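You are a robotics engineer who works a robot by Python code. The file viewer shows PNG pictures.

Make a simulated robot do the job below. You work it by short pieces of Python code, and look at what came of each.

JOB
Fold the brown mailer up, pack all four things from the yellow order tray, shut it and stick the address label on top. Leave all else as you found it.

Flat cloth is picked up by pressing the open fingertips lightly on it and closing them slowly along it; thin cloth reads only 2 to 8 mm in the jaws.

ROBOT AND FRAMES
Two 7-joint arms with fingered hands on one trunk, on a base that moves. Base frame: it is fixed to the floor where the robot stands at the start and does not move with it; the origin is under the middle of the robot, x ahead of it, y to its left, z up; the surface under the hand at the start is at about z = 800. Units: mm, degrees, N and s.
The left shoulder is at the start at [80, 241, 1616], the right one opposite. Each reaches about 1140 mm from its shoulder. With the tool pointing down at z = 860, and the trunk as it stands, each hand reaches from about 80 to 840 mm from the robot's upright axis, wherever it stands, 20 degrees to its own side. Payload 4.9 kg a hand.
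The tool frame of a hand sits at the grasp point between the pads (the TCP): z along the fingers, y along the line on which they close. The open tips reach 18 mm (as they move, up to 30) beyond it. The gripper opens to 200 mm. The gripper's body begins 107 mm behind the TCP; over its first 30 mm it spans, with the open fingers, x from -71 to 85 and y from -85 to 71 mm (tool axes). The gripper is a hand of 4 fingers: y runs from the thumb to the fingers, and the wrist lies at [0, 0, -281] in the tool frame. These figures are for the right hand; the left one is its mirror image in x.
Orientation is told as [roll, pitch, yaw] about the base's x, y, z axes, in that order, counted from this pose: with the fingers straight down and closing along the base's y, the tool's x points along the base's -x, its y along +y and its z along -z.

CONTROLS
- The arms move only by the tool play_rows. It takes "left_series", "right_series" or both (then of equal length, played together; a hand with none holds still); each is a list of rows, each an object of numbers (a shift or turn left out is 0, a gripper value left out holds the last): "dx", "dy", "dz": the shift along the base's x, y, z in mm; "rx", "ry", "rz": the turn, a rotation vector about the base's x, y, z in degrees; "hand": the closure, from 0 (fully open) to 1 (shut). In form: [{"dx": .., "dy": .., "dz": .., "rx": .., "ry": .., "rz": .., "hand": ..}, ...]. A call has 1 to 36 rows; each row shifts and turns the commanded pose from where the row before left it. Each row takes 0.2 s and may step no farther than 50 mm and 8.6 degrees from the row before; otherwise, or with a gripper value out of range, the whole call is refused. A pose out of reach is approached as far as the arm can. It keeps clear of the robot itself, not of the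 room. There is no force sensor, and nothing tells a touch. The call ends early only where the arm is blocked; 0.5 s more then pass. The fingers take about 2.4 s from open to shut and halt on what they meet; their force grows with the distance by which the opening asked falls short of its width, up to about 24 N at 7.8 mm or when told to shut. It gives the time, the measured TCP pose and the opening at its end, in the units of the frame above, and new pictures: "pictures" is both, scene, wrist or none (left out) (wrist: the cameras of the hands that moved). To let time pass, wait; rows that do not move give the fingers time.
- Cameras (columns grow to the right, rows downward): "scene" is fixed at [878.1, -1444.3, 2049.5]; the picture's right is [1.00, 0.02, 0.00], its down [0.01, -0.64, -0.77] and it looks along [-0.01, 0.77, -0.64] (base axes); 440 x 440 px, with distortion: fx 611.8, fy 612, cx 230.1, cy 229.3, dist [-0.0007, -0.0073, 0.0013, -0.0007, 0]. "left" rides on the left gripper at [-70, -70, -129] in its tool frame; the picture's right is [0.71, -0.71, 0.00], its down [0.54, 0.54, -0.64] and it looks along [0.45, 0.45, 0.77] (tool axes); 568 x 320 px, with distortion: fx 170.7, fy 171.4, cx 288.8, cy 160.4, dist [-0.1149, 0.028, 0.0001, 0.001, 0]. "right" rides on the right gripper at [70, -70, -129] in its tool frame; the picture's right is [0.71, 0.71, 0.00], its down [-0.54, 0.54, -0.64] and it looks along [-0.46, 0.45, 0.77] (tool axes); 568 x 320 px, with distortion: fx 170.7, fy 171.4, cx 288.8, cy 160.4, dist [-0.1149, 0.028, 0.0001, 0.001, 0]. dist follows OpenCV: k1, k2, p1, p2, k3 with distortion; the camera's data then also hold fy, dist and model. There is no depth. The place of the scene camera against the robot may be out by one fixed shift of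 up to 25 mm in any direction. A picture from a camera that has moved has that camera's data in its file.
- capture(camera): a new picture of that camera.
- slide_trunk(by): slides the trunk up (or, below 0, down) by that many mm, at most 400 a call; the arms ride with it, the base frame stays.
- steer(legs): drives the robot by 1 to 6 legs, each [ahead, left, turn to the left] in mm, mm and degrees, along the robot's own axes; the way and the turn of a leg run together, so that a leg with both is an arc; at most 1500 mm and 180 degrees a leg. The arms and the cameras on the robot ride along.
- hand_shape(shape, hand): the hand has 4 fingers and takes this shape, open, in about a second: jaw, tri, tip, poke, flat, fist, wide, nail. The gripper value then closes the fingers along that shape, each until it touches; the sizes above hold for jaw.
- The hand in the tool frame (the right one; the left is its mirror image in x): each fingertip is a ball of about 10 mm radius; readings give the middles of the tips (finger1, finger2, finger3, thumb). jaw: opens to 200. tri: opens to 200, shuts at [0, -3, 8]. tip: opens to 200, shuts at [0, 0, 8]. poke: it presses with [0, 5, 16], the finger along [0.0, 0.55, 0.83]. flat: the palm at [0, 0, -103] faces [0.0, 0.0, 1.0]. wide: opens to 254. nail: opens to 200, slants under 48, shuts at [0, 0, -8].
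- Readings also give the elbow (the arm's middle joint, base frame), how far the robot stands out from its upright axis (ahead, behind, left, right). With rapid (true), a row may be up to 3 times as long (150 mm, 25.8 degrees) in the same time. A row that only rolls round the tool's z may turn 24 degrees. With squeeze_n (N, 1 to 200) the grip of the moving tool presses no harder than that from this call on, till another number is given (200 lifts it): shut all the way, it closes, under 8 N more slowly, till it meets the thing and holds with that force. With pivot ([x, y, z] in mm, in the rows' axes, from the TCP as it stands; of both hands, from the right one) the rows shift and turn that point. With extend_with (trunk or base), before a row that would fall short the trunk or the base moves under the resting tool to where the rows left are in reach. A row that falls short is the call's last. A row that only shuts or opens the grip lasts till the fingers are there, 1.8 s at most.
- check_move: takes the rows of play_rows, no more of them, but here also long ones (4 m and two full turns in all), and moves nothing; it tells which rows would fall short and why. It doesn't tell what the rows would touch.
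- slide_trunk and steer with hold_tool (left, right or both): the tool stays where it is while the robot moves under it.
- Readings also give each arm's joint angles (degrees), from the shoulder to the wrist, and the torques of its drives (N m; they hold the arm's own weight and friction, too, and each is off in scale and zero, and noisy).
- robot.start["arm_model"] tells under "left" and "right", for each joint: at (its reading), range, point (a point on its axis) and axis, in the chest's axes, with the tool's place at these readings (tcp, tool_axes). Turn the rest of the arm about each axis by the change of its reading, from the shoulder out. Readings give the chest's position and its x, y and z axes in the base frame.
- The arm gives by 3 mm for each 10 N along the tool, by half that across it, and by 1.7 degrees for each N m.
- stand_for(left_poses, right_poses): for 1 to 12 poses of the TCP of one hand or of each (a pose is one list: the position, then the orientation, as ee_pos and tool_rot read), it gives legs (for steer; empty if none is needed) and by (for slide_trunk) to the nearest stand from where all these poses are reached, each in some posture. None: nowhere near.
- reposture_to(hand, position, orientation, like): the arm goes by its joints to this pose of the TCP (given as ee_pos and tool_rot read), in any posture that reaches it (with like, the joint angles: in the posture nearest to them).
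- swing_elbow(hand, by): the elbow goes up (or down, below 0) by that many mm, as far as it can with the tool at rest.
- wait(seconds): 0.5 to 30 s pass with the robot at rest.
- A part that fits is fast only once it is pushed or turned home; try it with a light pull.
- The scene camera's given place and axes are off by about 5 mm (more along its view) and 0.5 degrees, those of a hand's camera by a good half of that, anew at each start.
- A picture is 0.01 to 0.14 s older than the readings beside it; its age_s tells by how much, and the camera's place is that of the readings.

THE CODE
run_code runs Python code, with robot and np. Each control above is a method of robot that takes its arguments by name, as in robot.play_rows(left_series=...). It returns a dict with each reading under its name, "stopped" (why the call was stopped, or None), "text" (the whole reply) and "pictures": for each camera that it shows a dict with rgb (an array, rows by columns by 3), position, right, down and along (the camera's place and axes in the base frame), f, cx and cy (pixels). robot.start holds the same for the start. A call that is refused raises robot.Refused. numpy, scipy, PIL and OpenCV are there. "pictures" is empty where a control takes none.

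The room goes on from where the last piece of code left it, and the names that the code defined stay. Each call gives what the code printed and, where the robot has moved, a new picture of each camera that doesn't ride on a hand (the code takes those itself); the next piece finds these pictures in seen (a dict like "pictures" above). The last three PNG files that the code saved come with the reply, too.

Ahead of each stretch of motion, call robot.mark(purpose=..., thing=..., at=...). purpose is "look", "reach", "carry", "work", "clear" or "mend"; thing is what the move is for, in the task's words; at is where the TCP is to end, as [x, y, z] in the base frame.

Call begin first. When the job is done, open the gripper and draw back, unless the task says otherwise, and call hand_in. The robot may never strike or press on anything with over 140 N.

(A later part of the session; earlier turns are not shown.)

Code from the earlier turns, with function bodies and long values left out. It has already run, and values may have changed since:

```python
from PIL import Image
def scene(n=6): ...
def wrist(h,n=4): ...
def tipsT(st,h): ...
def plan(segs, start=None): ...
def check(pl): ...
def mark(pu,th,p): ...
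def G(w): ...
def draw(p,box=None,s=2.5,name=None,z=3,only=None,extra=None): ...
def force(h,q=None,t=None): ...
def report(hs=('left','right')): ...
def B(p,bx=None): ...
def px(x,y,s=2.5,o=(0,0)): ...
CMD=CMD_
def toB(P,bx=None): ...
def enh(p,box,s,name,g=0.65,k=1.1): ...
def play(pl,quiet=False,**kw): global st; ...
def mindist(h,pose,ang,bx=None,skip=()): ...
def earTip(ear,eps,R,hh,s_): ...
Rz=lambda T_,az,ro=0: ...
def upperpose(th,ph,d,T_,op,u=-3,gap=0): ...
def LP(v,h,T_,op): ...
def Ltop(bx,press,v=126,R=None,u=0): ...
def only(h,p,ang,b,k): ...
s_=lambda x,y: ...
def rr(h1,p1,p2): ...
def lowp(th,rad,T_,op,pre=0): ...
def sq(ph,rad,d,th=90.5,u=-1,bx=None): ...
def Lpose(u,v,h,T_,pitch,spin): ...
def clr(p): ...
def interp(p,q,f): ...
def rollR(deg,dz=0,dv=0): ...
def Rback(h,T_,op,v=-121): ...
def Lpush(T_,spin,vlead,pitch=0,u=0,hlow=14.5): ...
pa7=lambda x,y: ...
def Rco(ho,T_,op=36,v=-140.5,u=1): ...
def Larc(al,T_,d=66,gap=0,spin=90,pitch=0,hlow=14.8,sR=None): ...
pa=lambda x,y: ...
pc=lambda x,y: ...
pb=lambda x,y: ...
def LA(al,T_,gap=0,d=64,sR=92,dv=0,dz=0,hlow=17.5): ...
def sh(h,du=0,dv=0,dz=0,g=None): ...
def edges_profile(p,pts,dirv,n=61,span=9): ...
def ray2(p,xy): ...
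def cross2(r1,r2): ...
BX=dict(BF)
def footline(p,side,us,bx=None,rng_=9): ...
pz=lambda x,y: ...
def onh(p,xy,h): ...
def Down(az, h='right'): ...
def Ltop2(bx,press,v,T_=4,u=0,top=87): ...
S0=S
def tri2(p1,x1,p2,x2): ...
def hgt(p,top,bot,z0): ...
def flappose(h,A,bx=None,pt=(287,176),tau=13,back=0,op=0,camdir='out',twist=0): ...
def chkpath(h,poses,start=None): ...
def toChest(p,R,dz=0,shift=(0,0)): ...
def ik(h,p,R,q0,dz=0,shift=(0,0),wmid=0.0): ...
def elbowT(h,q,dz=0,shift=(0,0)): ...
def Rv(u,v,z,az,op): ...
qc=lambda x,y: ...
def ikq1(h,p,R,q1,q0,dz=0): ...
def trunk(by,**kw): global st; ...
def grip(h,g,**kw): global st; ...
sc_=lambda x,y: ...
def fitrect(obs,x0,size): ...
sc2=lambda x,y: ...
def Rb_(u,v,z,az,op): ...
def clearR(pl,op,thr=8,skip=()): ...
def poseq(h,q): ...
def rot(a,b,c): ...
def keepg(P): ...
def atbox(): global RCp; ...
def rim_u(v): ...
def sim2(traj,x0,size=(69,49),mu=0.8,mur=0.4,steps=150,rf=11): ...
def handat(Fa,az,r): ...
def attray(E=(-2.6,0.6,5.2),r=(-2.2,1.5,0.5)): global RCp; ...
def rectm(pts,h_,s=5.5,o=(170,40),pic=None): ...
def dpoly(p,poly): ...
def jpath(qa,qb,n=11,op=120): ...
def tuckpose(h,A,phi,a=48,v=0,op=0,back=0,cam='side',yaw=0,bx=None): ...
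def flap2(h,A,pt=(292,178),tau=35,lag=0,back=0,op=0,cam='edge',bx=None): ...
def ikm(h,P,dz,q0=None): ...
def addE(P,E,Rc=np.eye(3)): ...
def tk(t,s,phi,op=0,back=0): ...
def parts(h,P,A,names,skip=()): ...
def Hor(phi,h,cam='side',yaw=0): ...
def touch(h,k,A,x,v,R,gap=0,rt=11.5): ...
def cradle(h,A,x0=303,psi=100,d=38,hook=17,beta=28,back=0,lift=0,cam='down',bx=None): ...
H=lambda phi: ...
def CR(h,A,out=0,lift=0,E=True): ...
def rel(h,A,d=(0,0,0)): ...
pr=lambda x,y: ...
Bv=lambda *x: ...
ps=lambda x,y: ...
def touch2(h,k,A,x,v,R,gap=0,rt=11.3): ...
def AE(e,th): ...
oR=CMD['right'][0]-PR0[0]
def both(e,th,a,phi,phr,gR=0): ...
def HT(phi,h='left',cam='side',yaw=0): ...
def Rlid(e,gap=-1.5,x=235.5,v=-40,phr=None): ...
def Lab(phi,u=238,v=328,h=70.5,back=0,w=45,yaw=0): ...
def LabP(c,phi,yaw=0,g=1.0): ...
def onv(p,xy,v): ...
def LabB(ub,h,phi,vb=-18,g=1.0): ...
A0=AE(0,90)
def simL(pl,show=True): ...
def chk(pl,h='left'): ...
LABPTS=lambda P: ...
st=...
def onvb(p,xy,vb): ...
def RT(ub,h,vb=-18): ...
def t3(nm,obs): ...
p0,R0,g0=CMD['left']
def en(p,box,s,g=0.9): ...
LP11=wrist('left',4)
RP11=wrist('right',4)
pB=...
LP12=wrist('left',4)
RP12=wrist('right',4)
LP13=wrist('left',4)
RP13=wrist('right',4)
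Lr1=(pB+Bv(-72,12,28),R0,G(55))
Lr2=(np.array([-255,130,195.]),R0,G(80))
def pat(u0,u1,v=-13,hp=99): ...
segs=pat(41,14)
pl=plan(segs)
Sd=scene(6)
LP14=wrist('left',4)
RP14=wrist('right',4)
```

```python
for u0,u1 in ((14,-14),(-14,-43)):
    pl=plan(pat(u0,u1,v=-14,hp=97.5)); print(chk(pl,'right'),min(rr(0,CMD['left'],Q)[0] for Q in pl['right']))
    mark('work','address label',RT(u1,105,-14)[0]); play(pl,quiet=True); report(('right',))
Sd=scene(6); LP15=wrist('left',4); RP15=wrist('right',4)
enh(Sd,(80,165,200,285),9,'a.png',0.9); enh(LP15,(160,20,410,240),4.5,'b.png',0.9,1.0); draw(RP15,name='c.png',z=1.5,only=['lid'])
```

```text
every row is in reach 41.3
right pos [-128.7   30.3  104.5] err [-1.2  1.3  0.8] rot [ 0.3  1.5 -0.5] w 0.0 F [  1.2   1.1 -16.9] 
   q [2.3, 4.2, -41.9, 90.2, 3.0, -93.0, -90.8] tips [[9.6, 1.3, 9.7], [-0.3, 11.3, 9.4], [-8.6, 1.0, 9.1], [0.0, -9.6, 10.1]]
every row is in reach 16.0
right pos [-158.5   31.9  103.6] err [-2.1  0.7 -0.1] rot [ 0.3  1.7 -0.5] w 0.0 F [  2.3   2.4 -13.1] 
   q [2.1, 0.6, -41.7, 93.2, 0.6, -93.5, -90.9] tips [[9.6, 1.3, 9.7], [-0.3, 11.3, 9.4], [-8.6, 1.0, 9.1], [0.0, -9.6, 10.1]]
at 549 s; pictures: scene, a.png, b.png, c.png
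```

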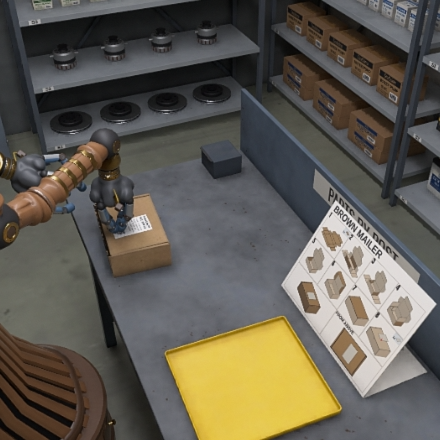

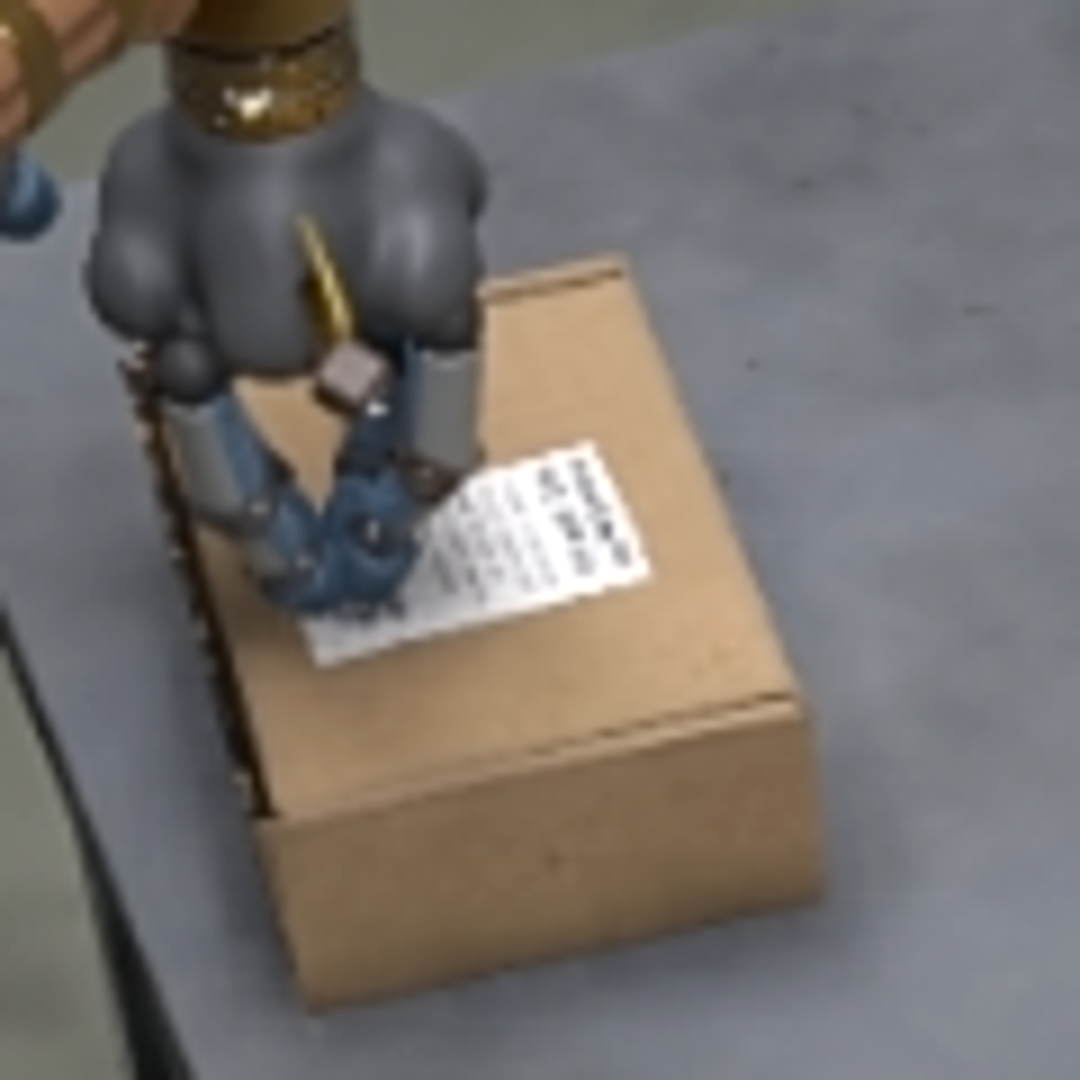

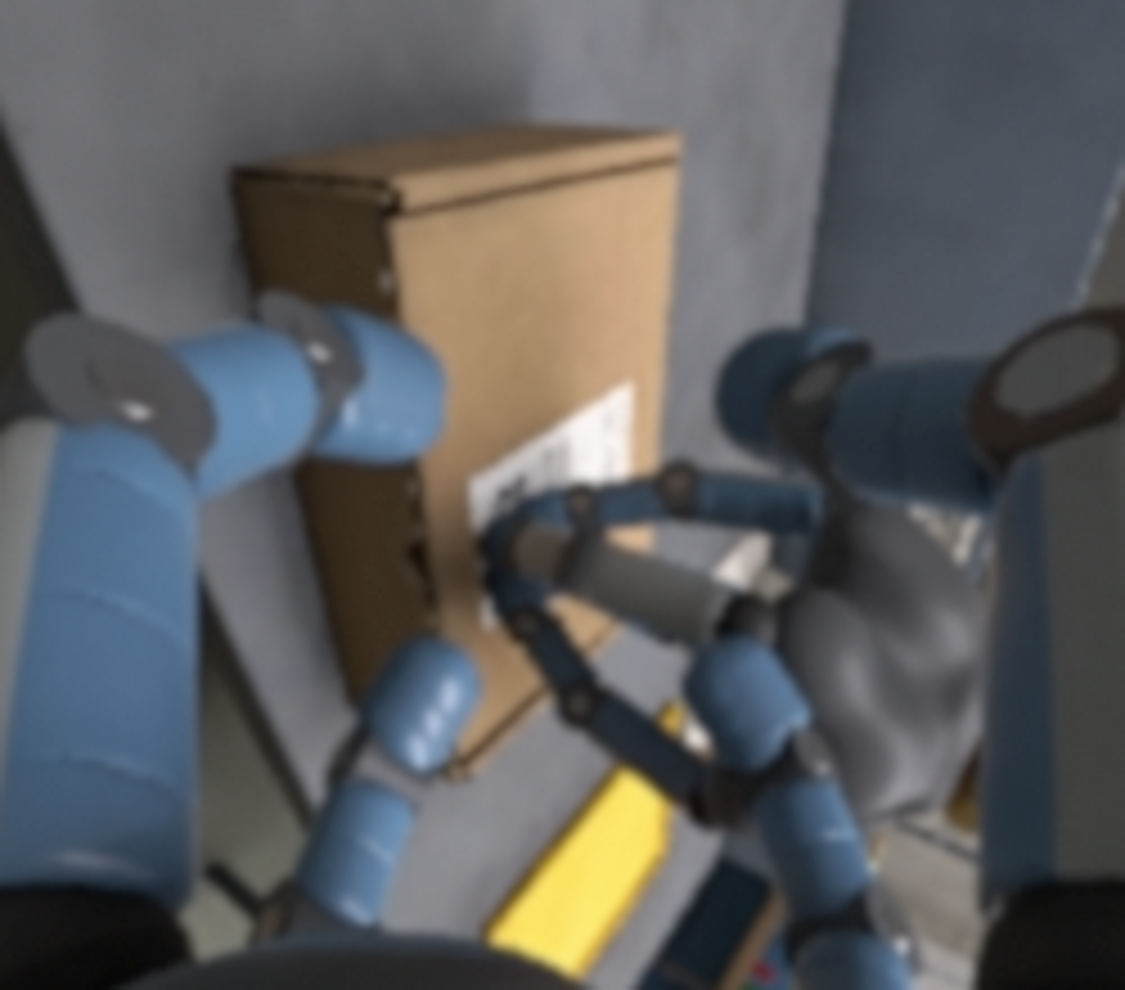

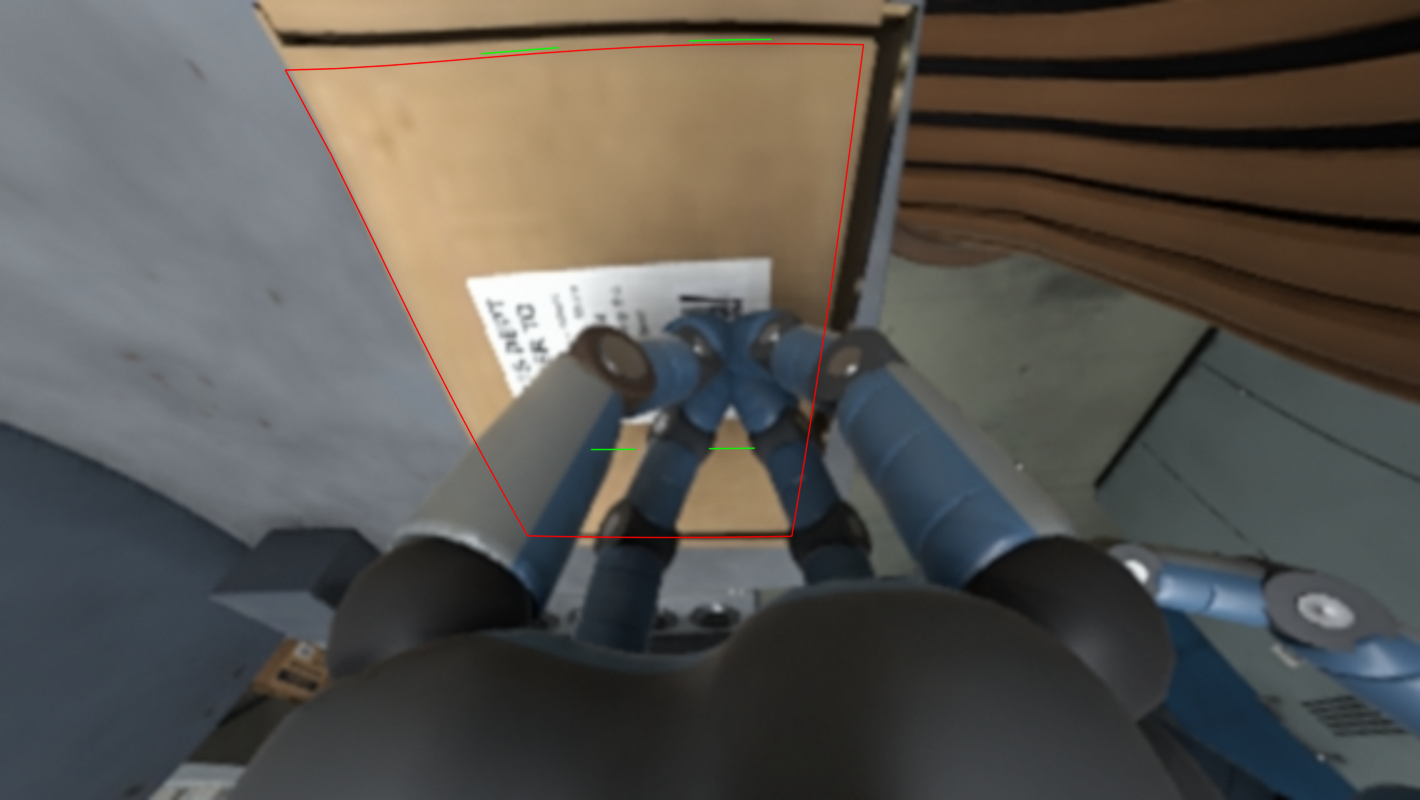

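```python
def RE(ub,h,w=58,vb=-14): return addE((B([ub,vb,h]),Hor(88.5,'right'),G(w)),oR,rot(0,-1.7,0))
lab=[toB(onh(RP15,px(*c),85.5)).round(1) for c in [(467,279),(771,258)]]; print(lab,[toB(onh(Sd,px(*c,9,(80,165)),85.5)).round(1) for c in [(595,438),(652,575),(320,666)]])
Lr3=(np.array([-265,235,235.]),R0,G(130))
def hc(u): return 104.2+0.027*u-1.0
segs=[dict(right=RE(-42,116,w=0),left=(CMD['left'][0]*0.75+Lr3[0]*0.25,R0,G(92)),v=14),dict(right=RE(-19,116),left=Lr3,v=22,n=4),dict(right=RE(-19,108),v=10),dict(right=RE(-19,hc(-19)-8),v=5),dict(n=1)]
pl=plan(segs); check(pl); print([rr(0,P,Q)[0] for P,Q in zip(pl['left'],pl['right'])])
mark('work','address label',RE(-19,104)[0]); play(pl); print([toB(t).round(1) for t in tipsT(st,'right')])
Sd=scene(6); RP16=wrist('right',4)
enh(Sd,(80,165,200,285),9,'a.png',0.9); draw(RP16,name='c.png',z=1.5,only=['lid'])
```

```text
[array([ 53.5, -52.6,  85.5]), array([-59.1, -56.8,  85.5])] [array([54.3, 26.7, 85.5]), array([ 54. , -51.9,  85.5]), array([-59.3, -60.1,  85.5])]
left 12 rows: every row is in reach
left fingertips at the last pose, as now bent (base frame): [[336.0, 130.0, 1002.0], [361.0, 63.0, 1002.0], [399.0, 77.0, 1060.0], [374.0, 144.0, 1060.0]]
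right 12 rows: every row is in reach
right fingertips at the last pose, as now bent (base frame): [[562.0, -38.0, 885.0], [556.0, -25.0, 885.0], [569.0, -21.0, 887.0], [575.0, -34.0, 886.0]]
[20.1, 24.5, 29.5, 44.1, 60.4, 77.9, 96.3, 97.6, 98.6, 99.6, 100.8, 100.8]
left pos [-264.8  234.9  234.3] err [ 0.2 -0.1 -0.7] rot [-0.1 -0.2 -0. ] w 129.2 F [-0.4 -0.2 -0. ] 
   q [-28.0, -59.8, 4.5, 128.2, -44.9, -22.3, -76.1] tips [[-74.2, -0.4, 7.6], [0.2, 73.9, 7.8], [73.4, 0.6, 7.5], [0.4, -75.0, 6.8]]
right pos [-131.3   29.9  101. ] err [1.1 0.5 0.1] rot [-0.4  1.2 -0.8] w 56.6 F [  0.    4.3 -15.6] 
   q [1.5, 2.7, -41.4, 91.0, 0.1, -91.8, -90.5] tips [[31.7, -0.5, 5.7], [0.1, 32.6, 6.6], [-33.1, -0.3, 5.2], [0.6, -34.7, 6.2]]
[array([-39. , -37.8,  94.7]), array([-39.4,   8. ,  93.4]), array([ 7.2,  7.6, 96.5]), array([  7.1, -40.6,  95.8])]
at 552 s; pictures: scene, a.png, c.png
```

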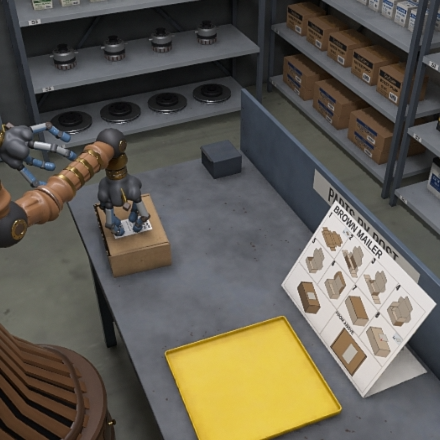

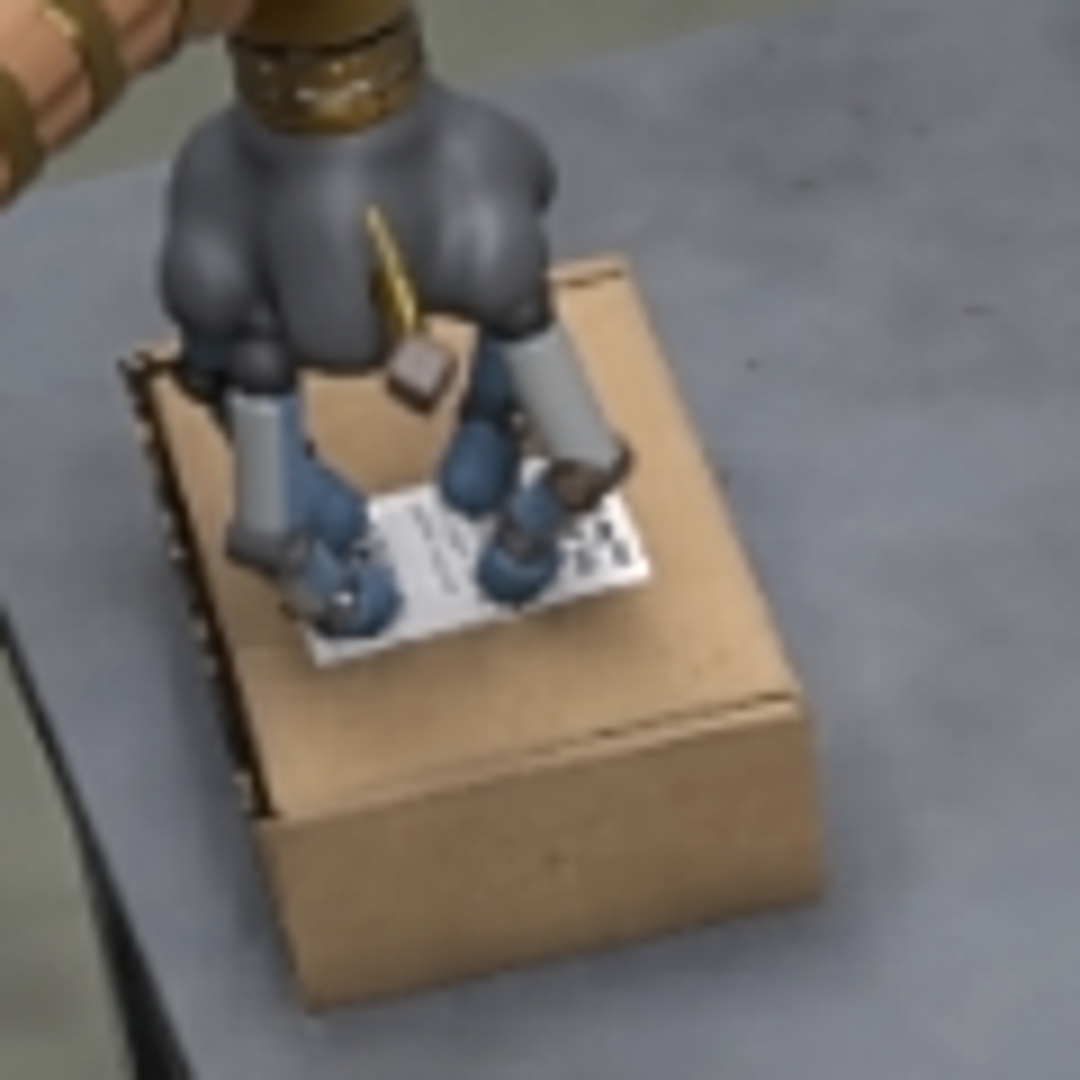

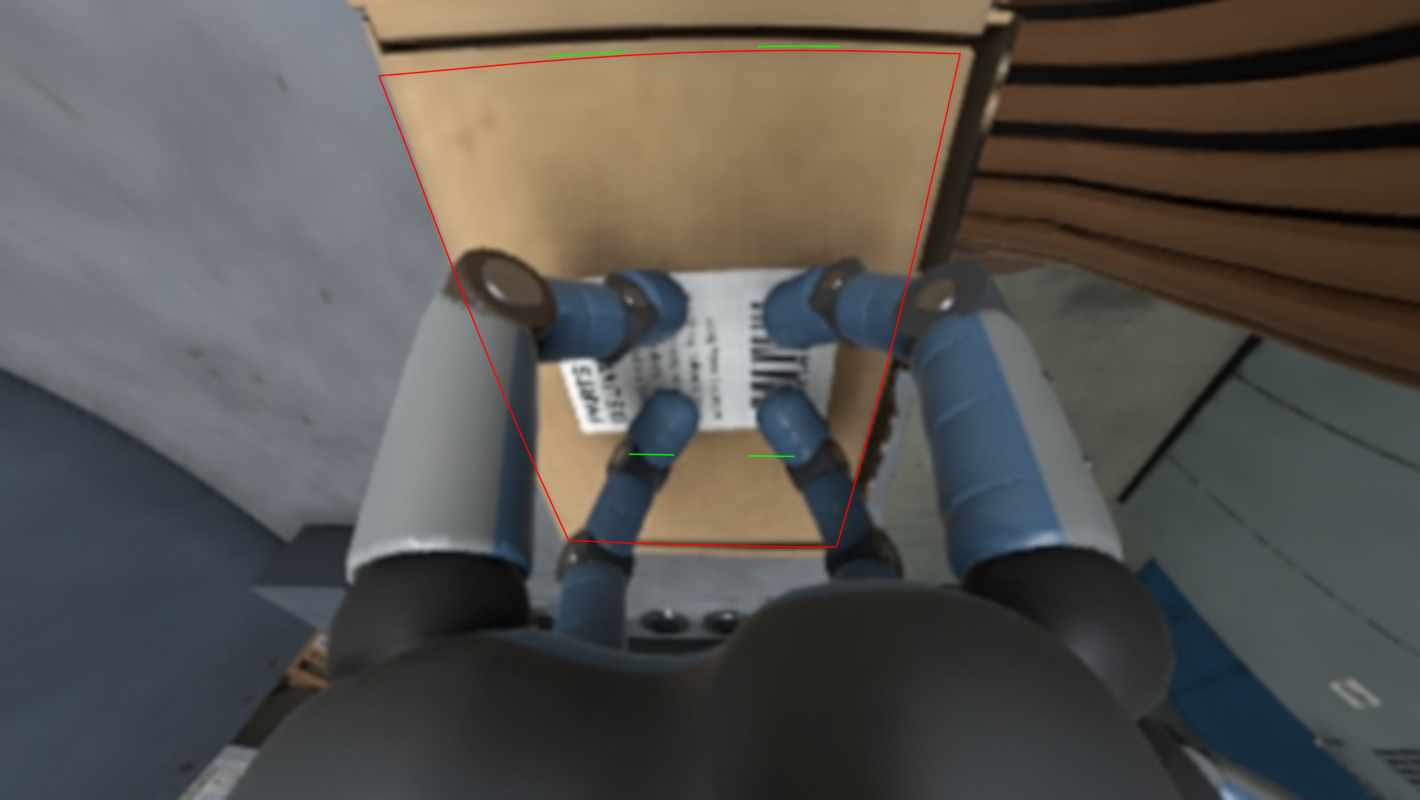

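```python
def pat2(u0,u1): return [dict(right=RE(u0,113),v=10),dict(right=RE(u1,113),v=12),dict(right=RE(u1,106),v=10),dict(right=RE(u1,hc(u1)-8.5),v=5.5),dict(n=1)]
for u0,u1 in ((-19,0),(0,20)):
    pl=plan(pat2(u0,u1)); print(chk(pl,'right'))
    mark('work','address label',RE(u1,104)[0]); play(pl,quiet=True); report(('right',)); print([toB(t).round(1) for t in tipsT(st,'right')])
Sd=scene(6); RP17=wrist('right',4)
enh(Sd,(80,165,200,285),9,'a.png',0.9); draw(RP17,name='c.png',z=1.5,only=['lid'])
```

```text
every row is in reach
right pos [-114.2   29.   102.6] err [-0.7  1.   1.7] rot [ 0.1  1.4 -0.7] w 58.9 F [  1.3   1.5 -18.6] 
   q [1.1, 5.2, -41.0, 89.0, 2.2, -91.7, -90.7] tips [[39.0, -0.3, 7.6], [-1.0, 39.0, 8.3], [-39.0, 0.2, 7.6], [0.3, -39.0, 8.2]]
[array([-27.2, -42.3,  94.1]), array([-26. ,  13.8,  93.5]), array([28.2, 12.6, 95.9]), array([ 27.5, -42.9,  95.2])]
every row is in reach
right pos [-94.1  27.6 103. ] err [-0.6  1.   1.6] rot [ 0.1  1.4 -0.8] w 58.8 F [  2.6   1.9 -20.2] 
   q [4.1, 7.9, -44.5, 86.7, 4.4, -91.1, -90.1] tips [[38.6, 0.5, 7.8], [-1.0, 39.0, 8.3], [-37.8, -0.7, 7.8], [-0.3, -37.6, 7.8]]
[array([ -7.4, -41.4,  94.3]), array([-5.8, 13.8, 93.9]), array([48.2, 11.1, 96.1]), array([ 47.1, -41.5,  96. ])]
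at 556 s; pictures: scene, a.png, c.png
```

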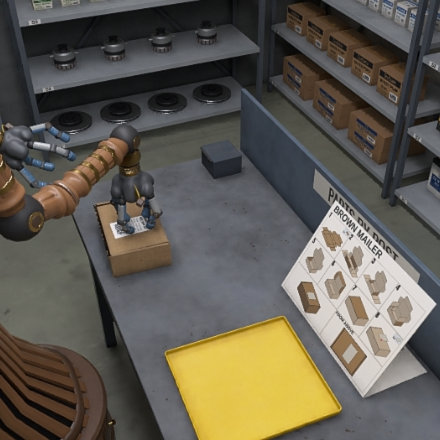

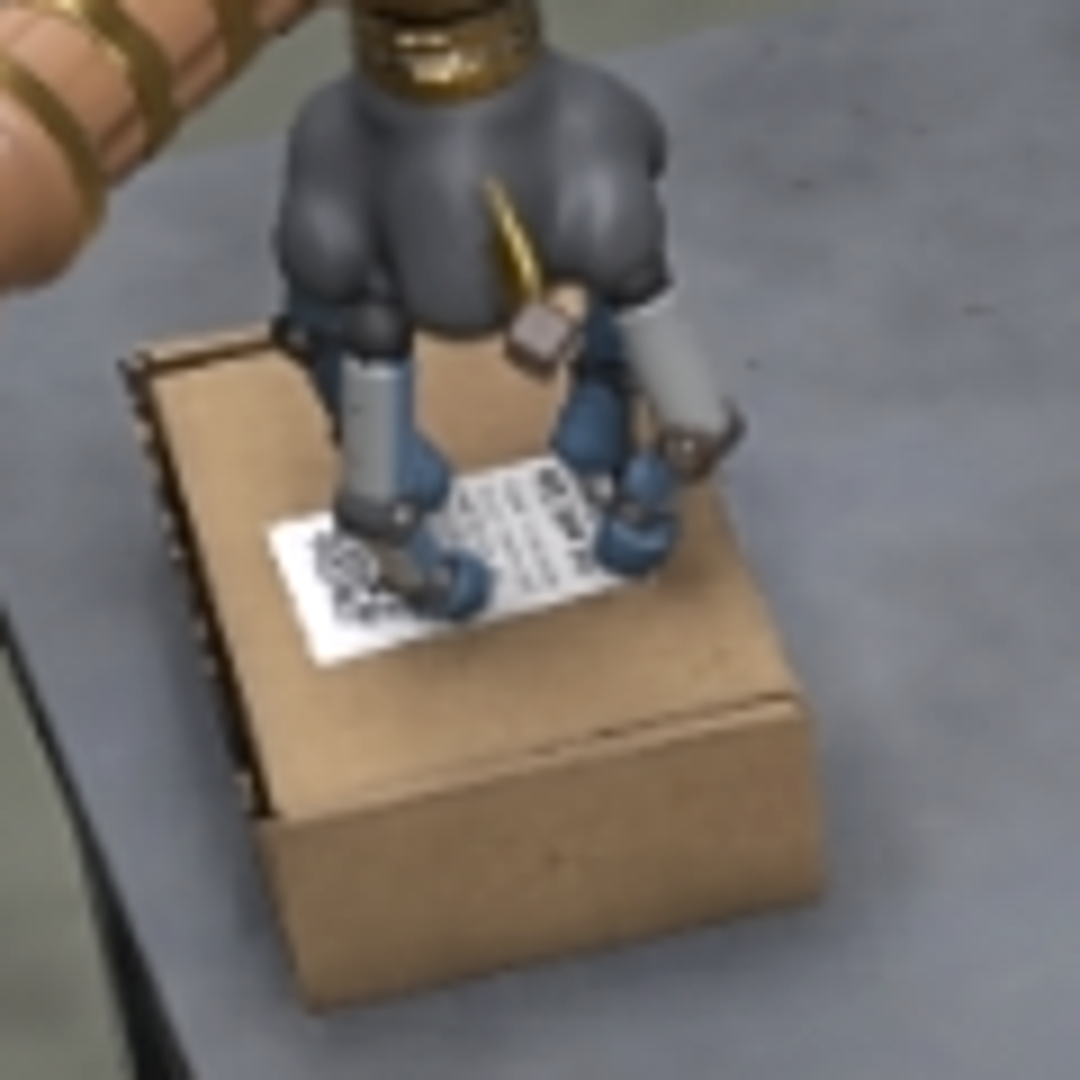

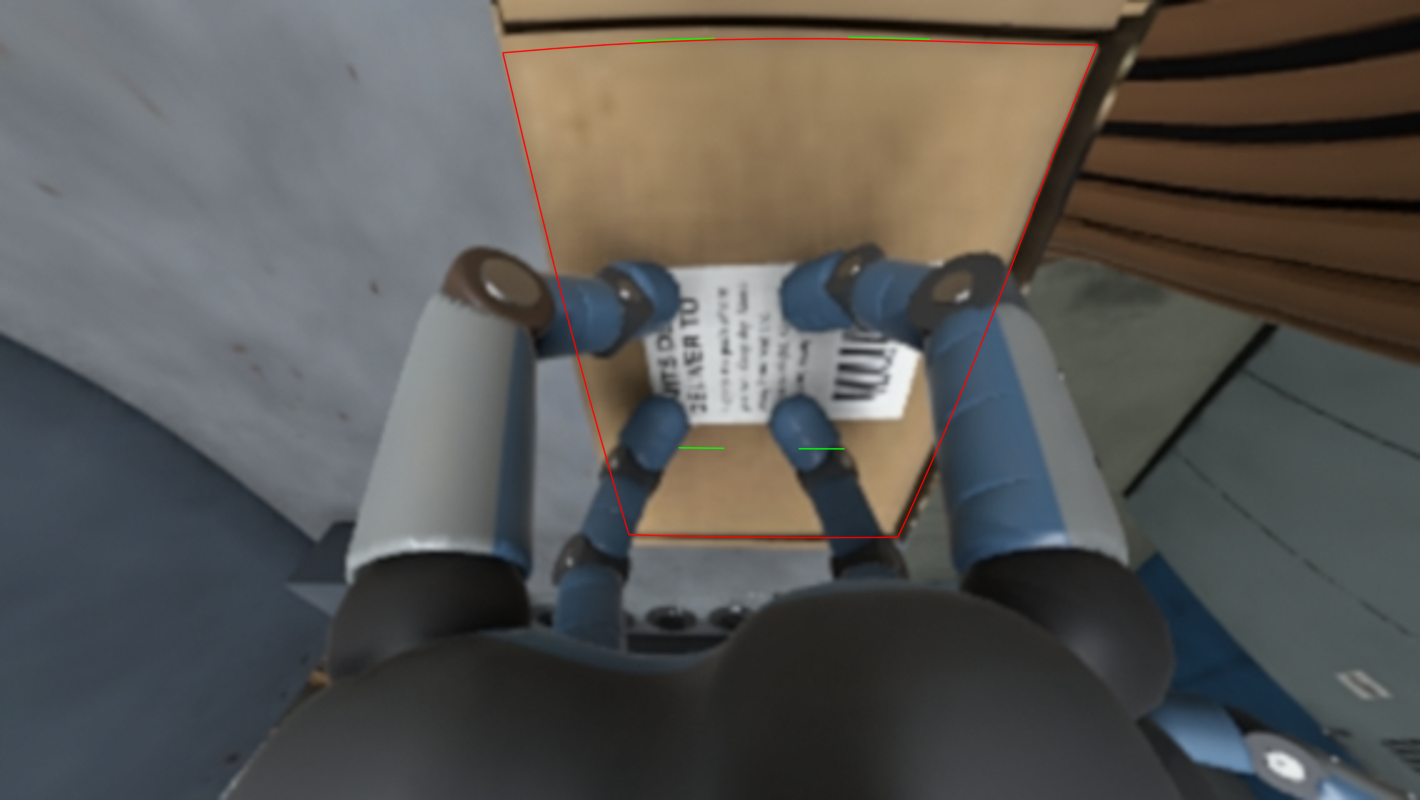

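```python
S_before=scene(10)
pl=plan([dict(right=RE(20,102),v=4),dict(right=RE(20,102,vb=-6),v=3)])
mark('work','address label',RE(20,104,vb=-6)[0]); play(pl,quiet=True); report(('right',))
Sd=scene(10); RP18=wrist('right',4)
Image.fromarray(np.hstack([en(S_before,(92,192,178,282),8),en(Sd,(92,192,178,282),8)])).save('a.png')
Image.fromarray(np.vstack([en(RP17,(180,0,480,230),3),en(RP18,(180,0,480,230),3)])).save('b.png')
```

```text
right pos [-92.7  36.  104.1] err [ 0.2  1.4 -4.1] rot [ 0.   1.6 -0.7] w 58.1 F [ 0.5  1.4 -3.9] 
   q [3.0, 8.8, -44.8, 86.1, 5.1, -91.3, -89.0] tips [[40.4, -0.2, 8.4], [-1.0, 39.0, 8.3], [-40.7, 0.0, 7.7], [0.0, -38.5, 8.1]]
at 558 s; pictures: scene, a.png, b.png
```

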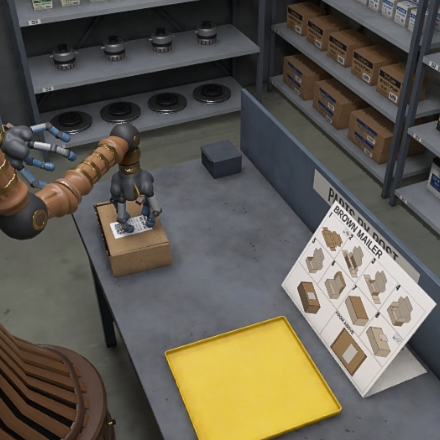

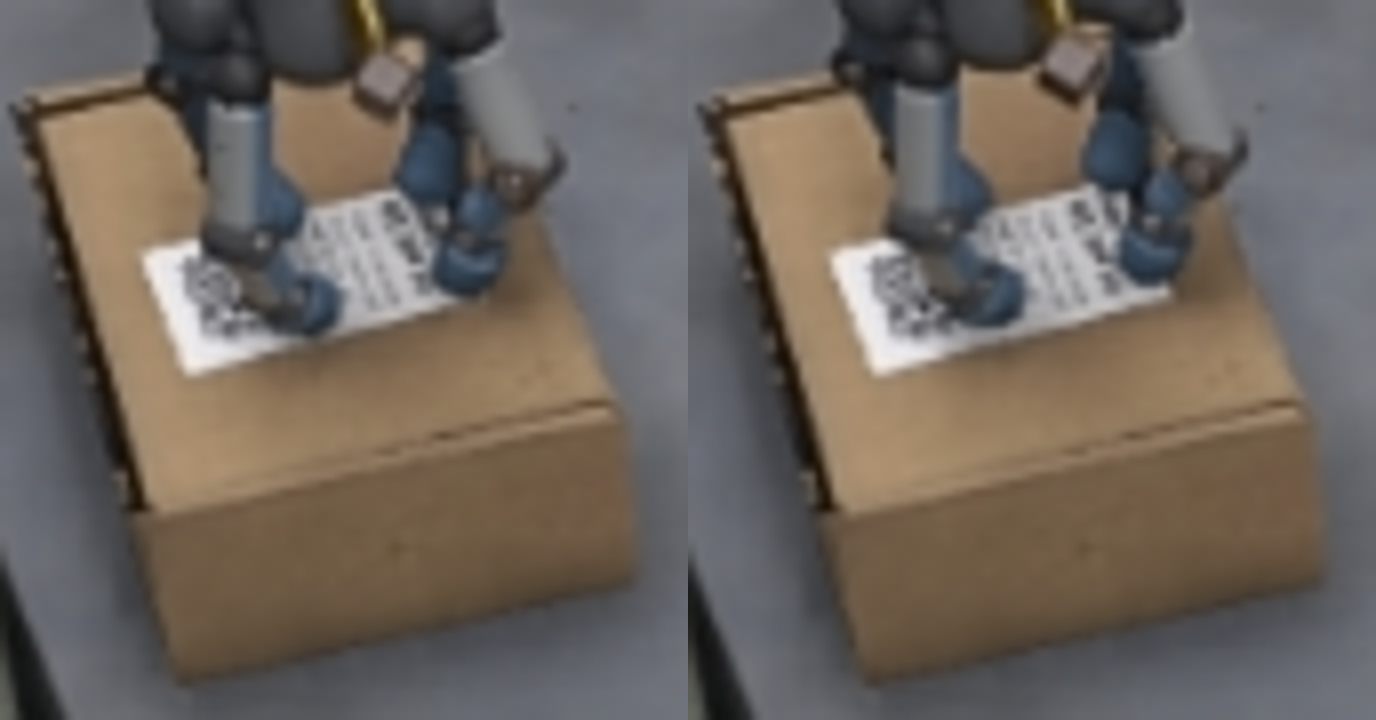

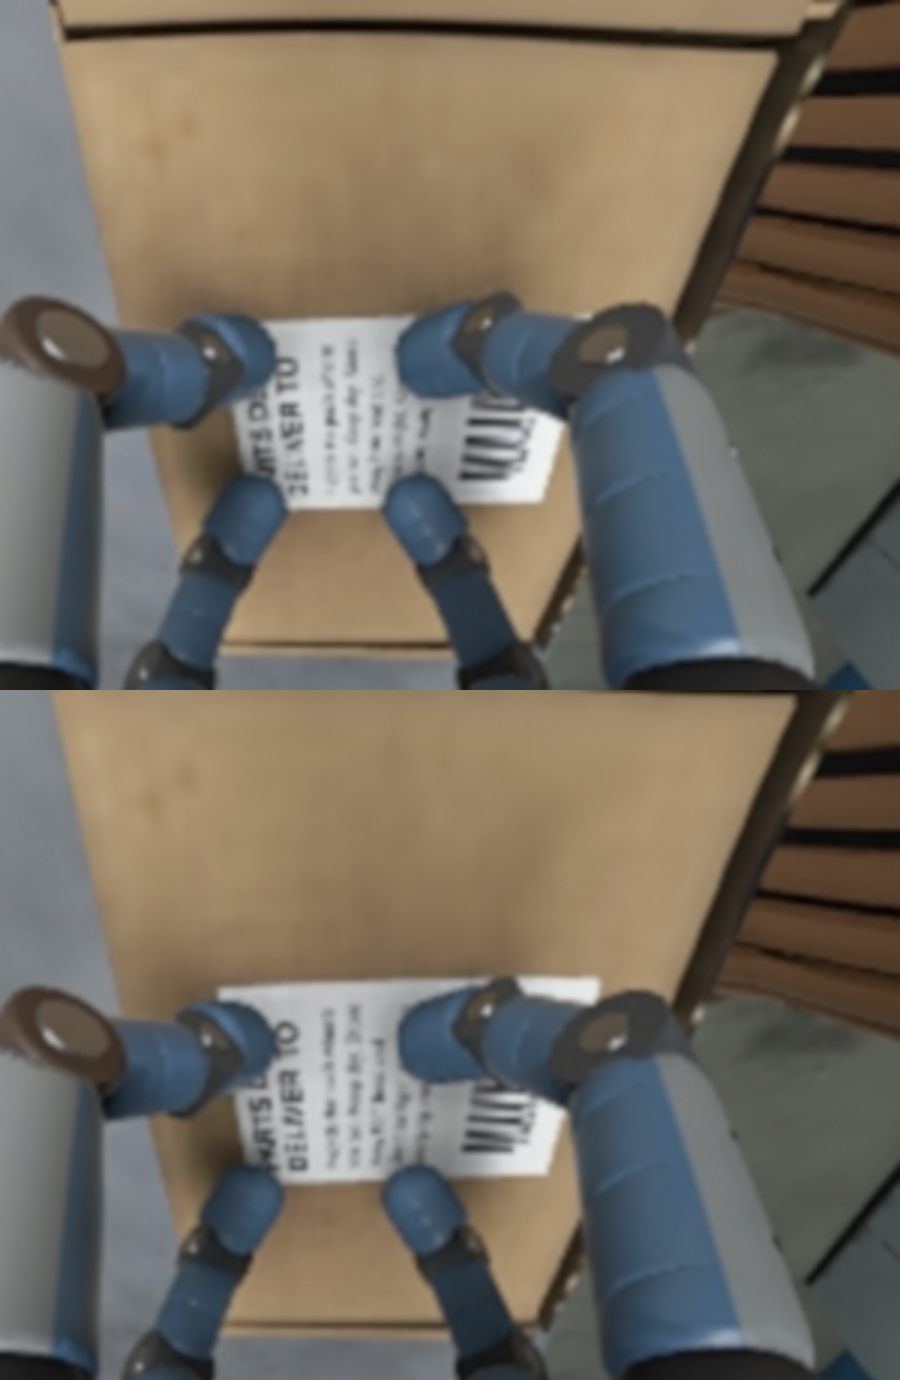

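```python
Rq=CMD['right'][1]
Rend=(np.array([-150,-170,235.]),Hor(72,'right'),G(140))
pl=plan([dict(right=RE(20,122,vb=-6),v=10),dict(right=(B([10,-50,185]),Hor(84,'right'),G(95)),v=30),dict(right=Rend,v=40)]); print(chk(pl,'right'),[mindist('right',P,A0,BX)[0] for P in pl['right']],min(rr(0,CMD['left'],P)[0] for P in pl['right']))
if chk(pl,'right').startswith('every'):
    mark('clear','mailer',Rend[0]); play(pl)
    Sd=scene(10); RPf=wrist('right',4); LPf=wrist('left',4)
    enh(Sd,(80,175,200,290),9,'a.png',0.9); enh(RPf,(0,0,568,320),2.5,'b.png',0.9,1.0); enh(LPf,(0,0,568,320),2.5,'c.png',0.9,1.0)
```

```text
every row is in reach [13.2, 23.2, 41.4, 59.5, 77.4, 85.3, 92.9, 100.3, 107.9, 118.2] 114.5
left pos [-265.3  234.   235.1] err [-0.3 -1.   0.1] rot [-0.2 -0.2  0.1] w 129.2 F [ 0.6 -0.1 -0.3] 
   q [-27.9, -59.7, 4.5, 127.9, -45.0, -22.1, -76.0] tips [[-74.2, -0.4, 7.6], [0.2, 73.9, 7.8], [73.4, 0.6, 7.5], [0.4, -75.0, 6.8]]
right pos [-150.1 -167.6  228.7] err [-0.1  2.4 -6.3] rot [ 0.1  1.7 -0.4] w 140.3 F [ 0.3 -0.3 -0.3] 
   q [10.5, -20.7, -21.8, 126.7, -11.2, -91.2, -123.6] tips [[79.8, -0.2, 8.9], [0.1, 80.0, 9.7], [-80.5, 0.6, 7.6], [0.8, -79.4, 8.6]]
at 561 s; pictures: scene, a.png, b.png, c.png
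```

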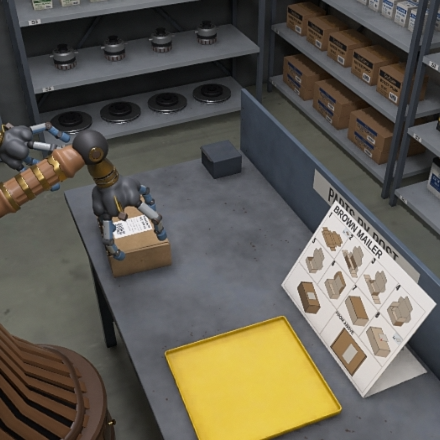

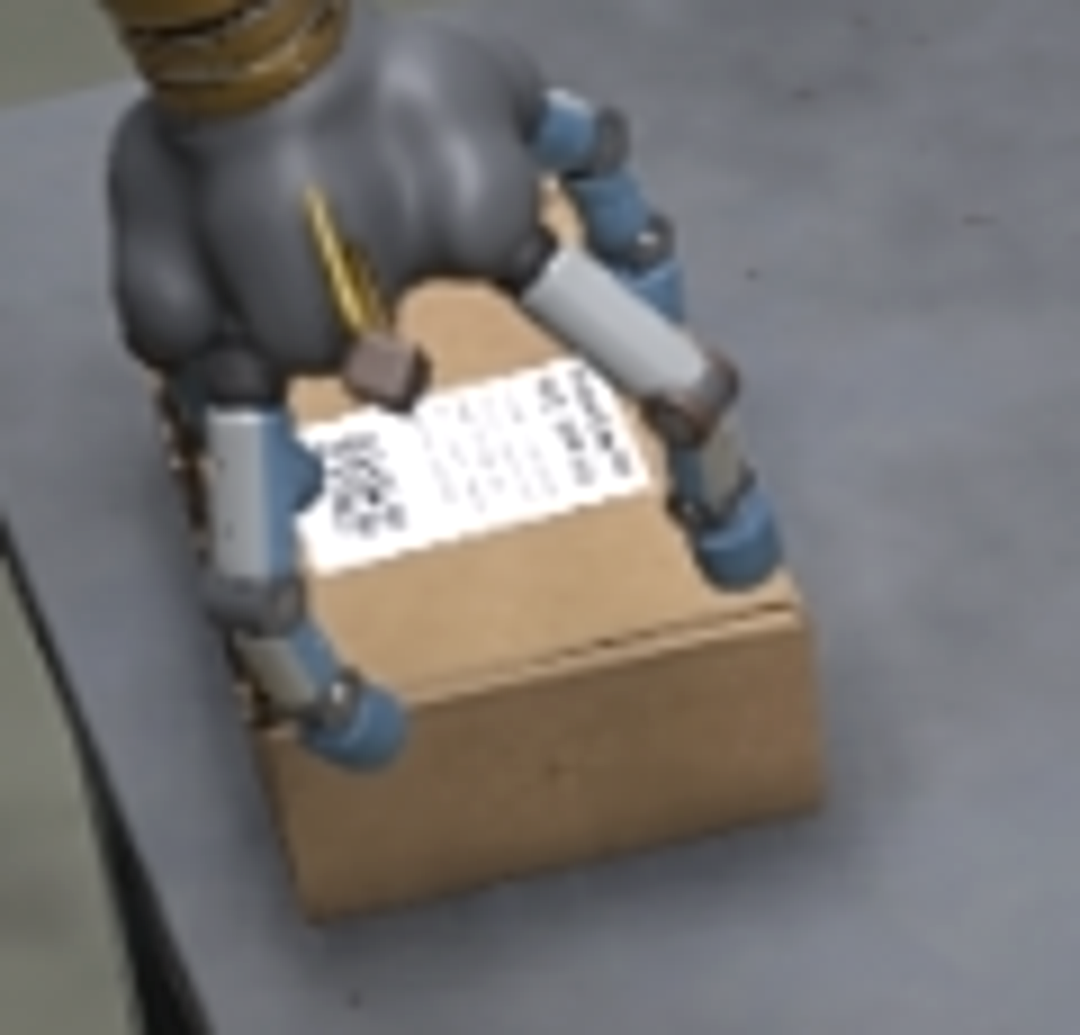

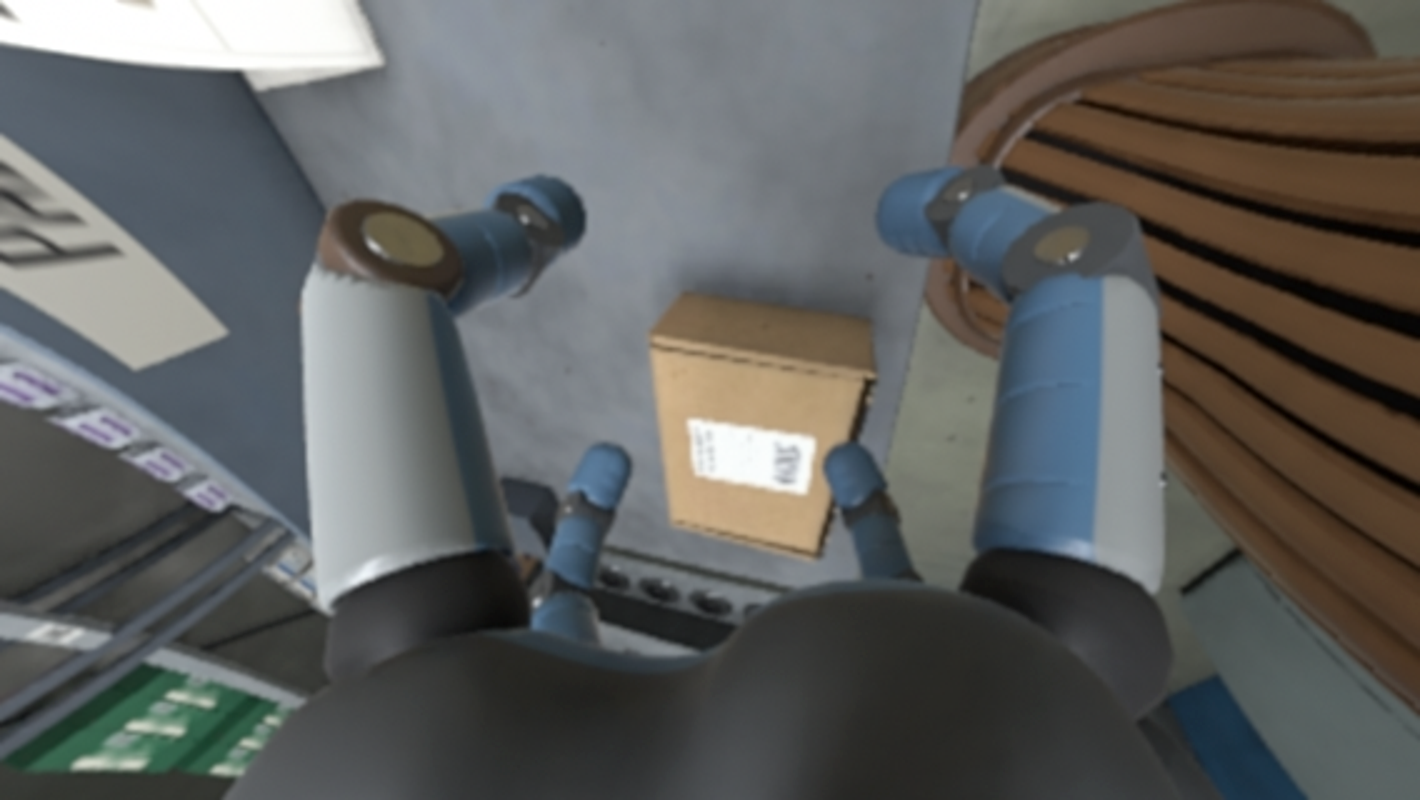

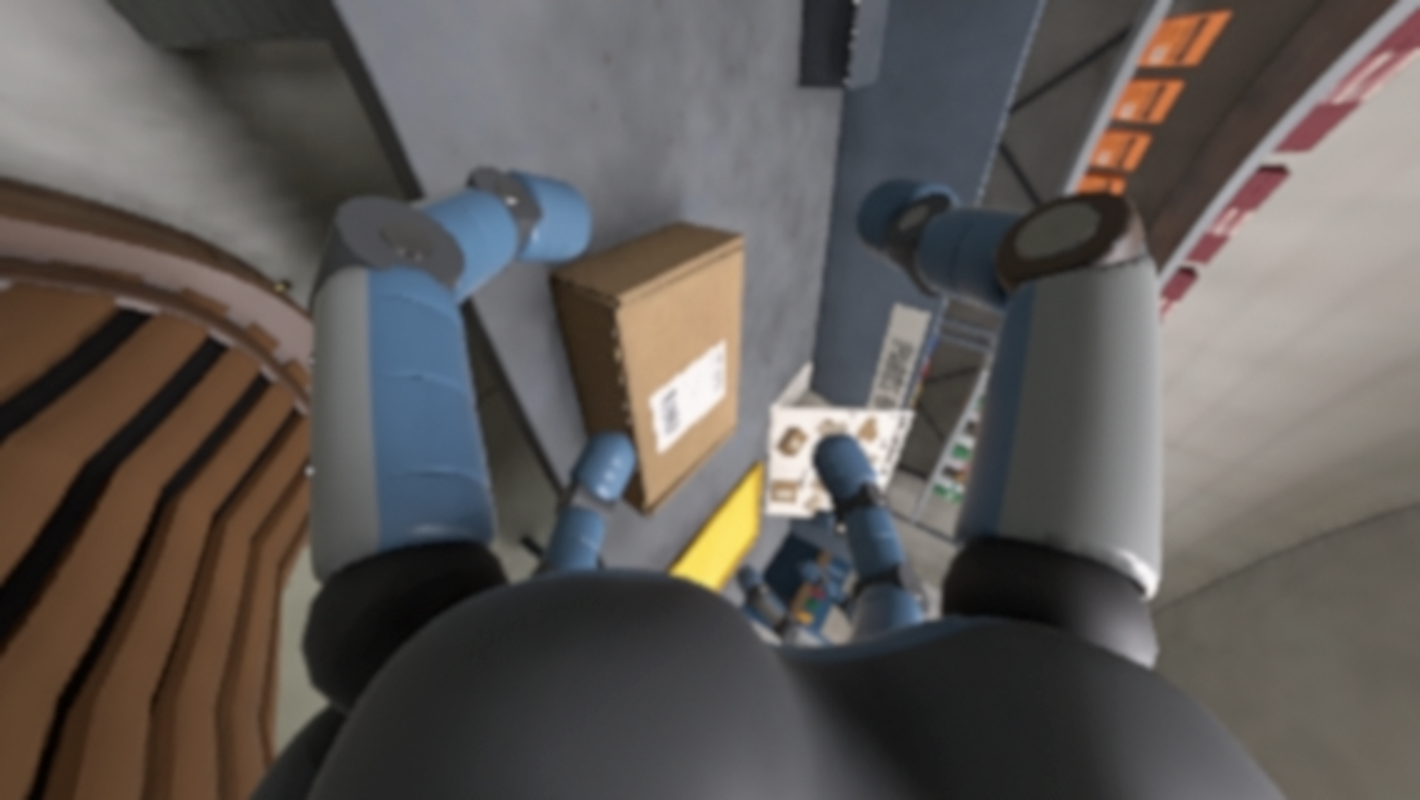

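```python
st=robot.wait(seconds=4)
Se=scene(10); RPe=wrist('right',4); LPe=wrist('left',4)
print('mean change',[float(np.abs(a['rgb'].astype(float)-b['rgb'].astype(float))[y0:y1,x0:x1].mean().round(2)) for a,b,(x0,y0,x1,y1) in [(Se,Sd,(95,195,180,280)),(RPe,RPf,(255,115,355,225)),(LPe,LPf,(220,85,305,205))]])
Image.fromarray(np.hstack([en(S0,(0,0,440,440),1.7,1.0),en(Se,(0,0,440,440),1.7,1.0)])).save('a.png')
Image.fromarray(np.hstack([en(RPe,(250,105,365,235),6),en(LPe,(205,80,320,210),6)])).save('b.png')
```

```text
mean change [1.25, 6.06, 1.25]
at 565 s; pictures: scene, a.png, b.png
```

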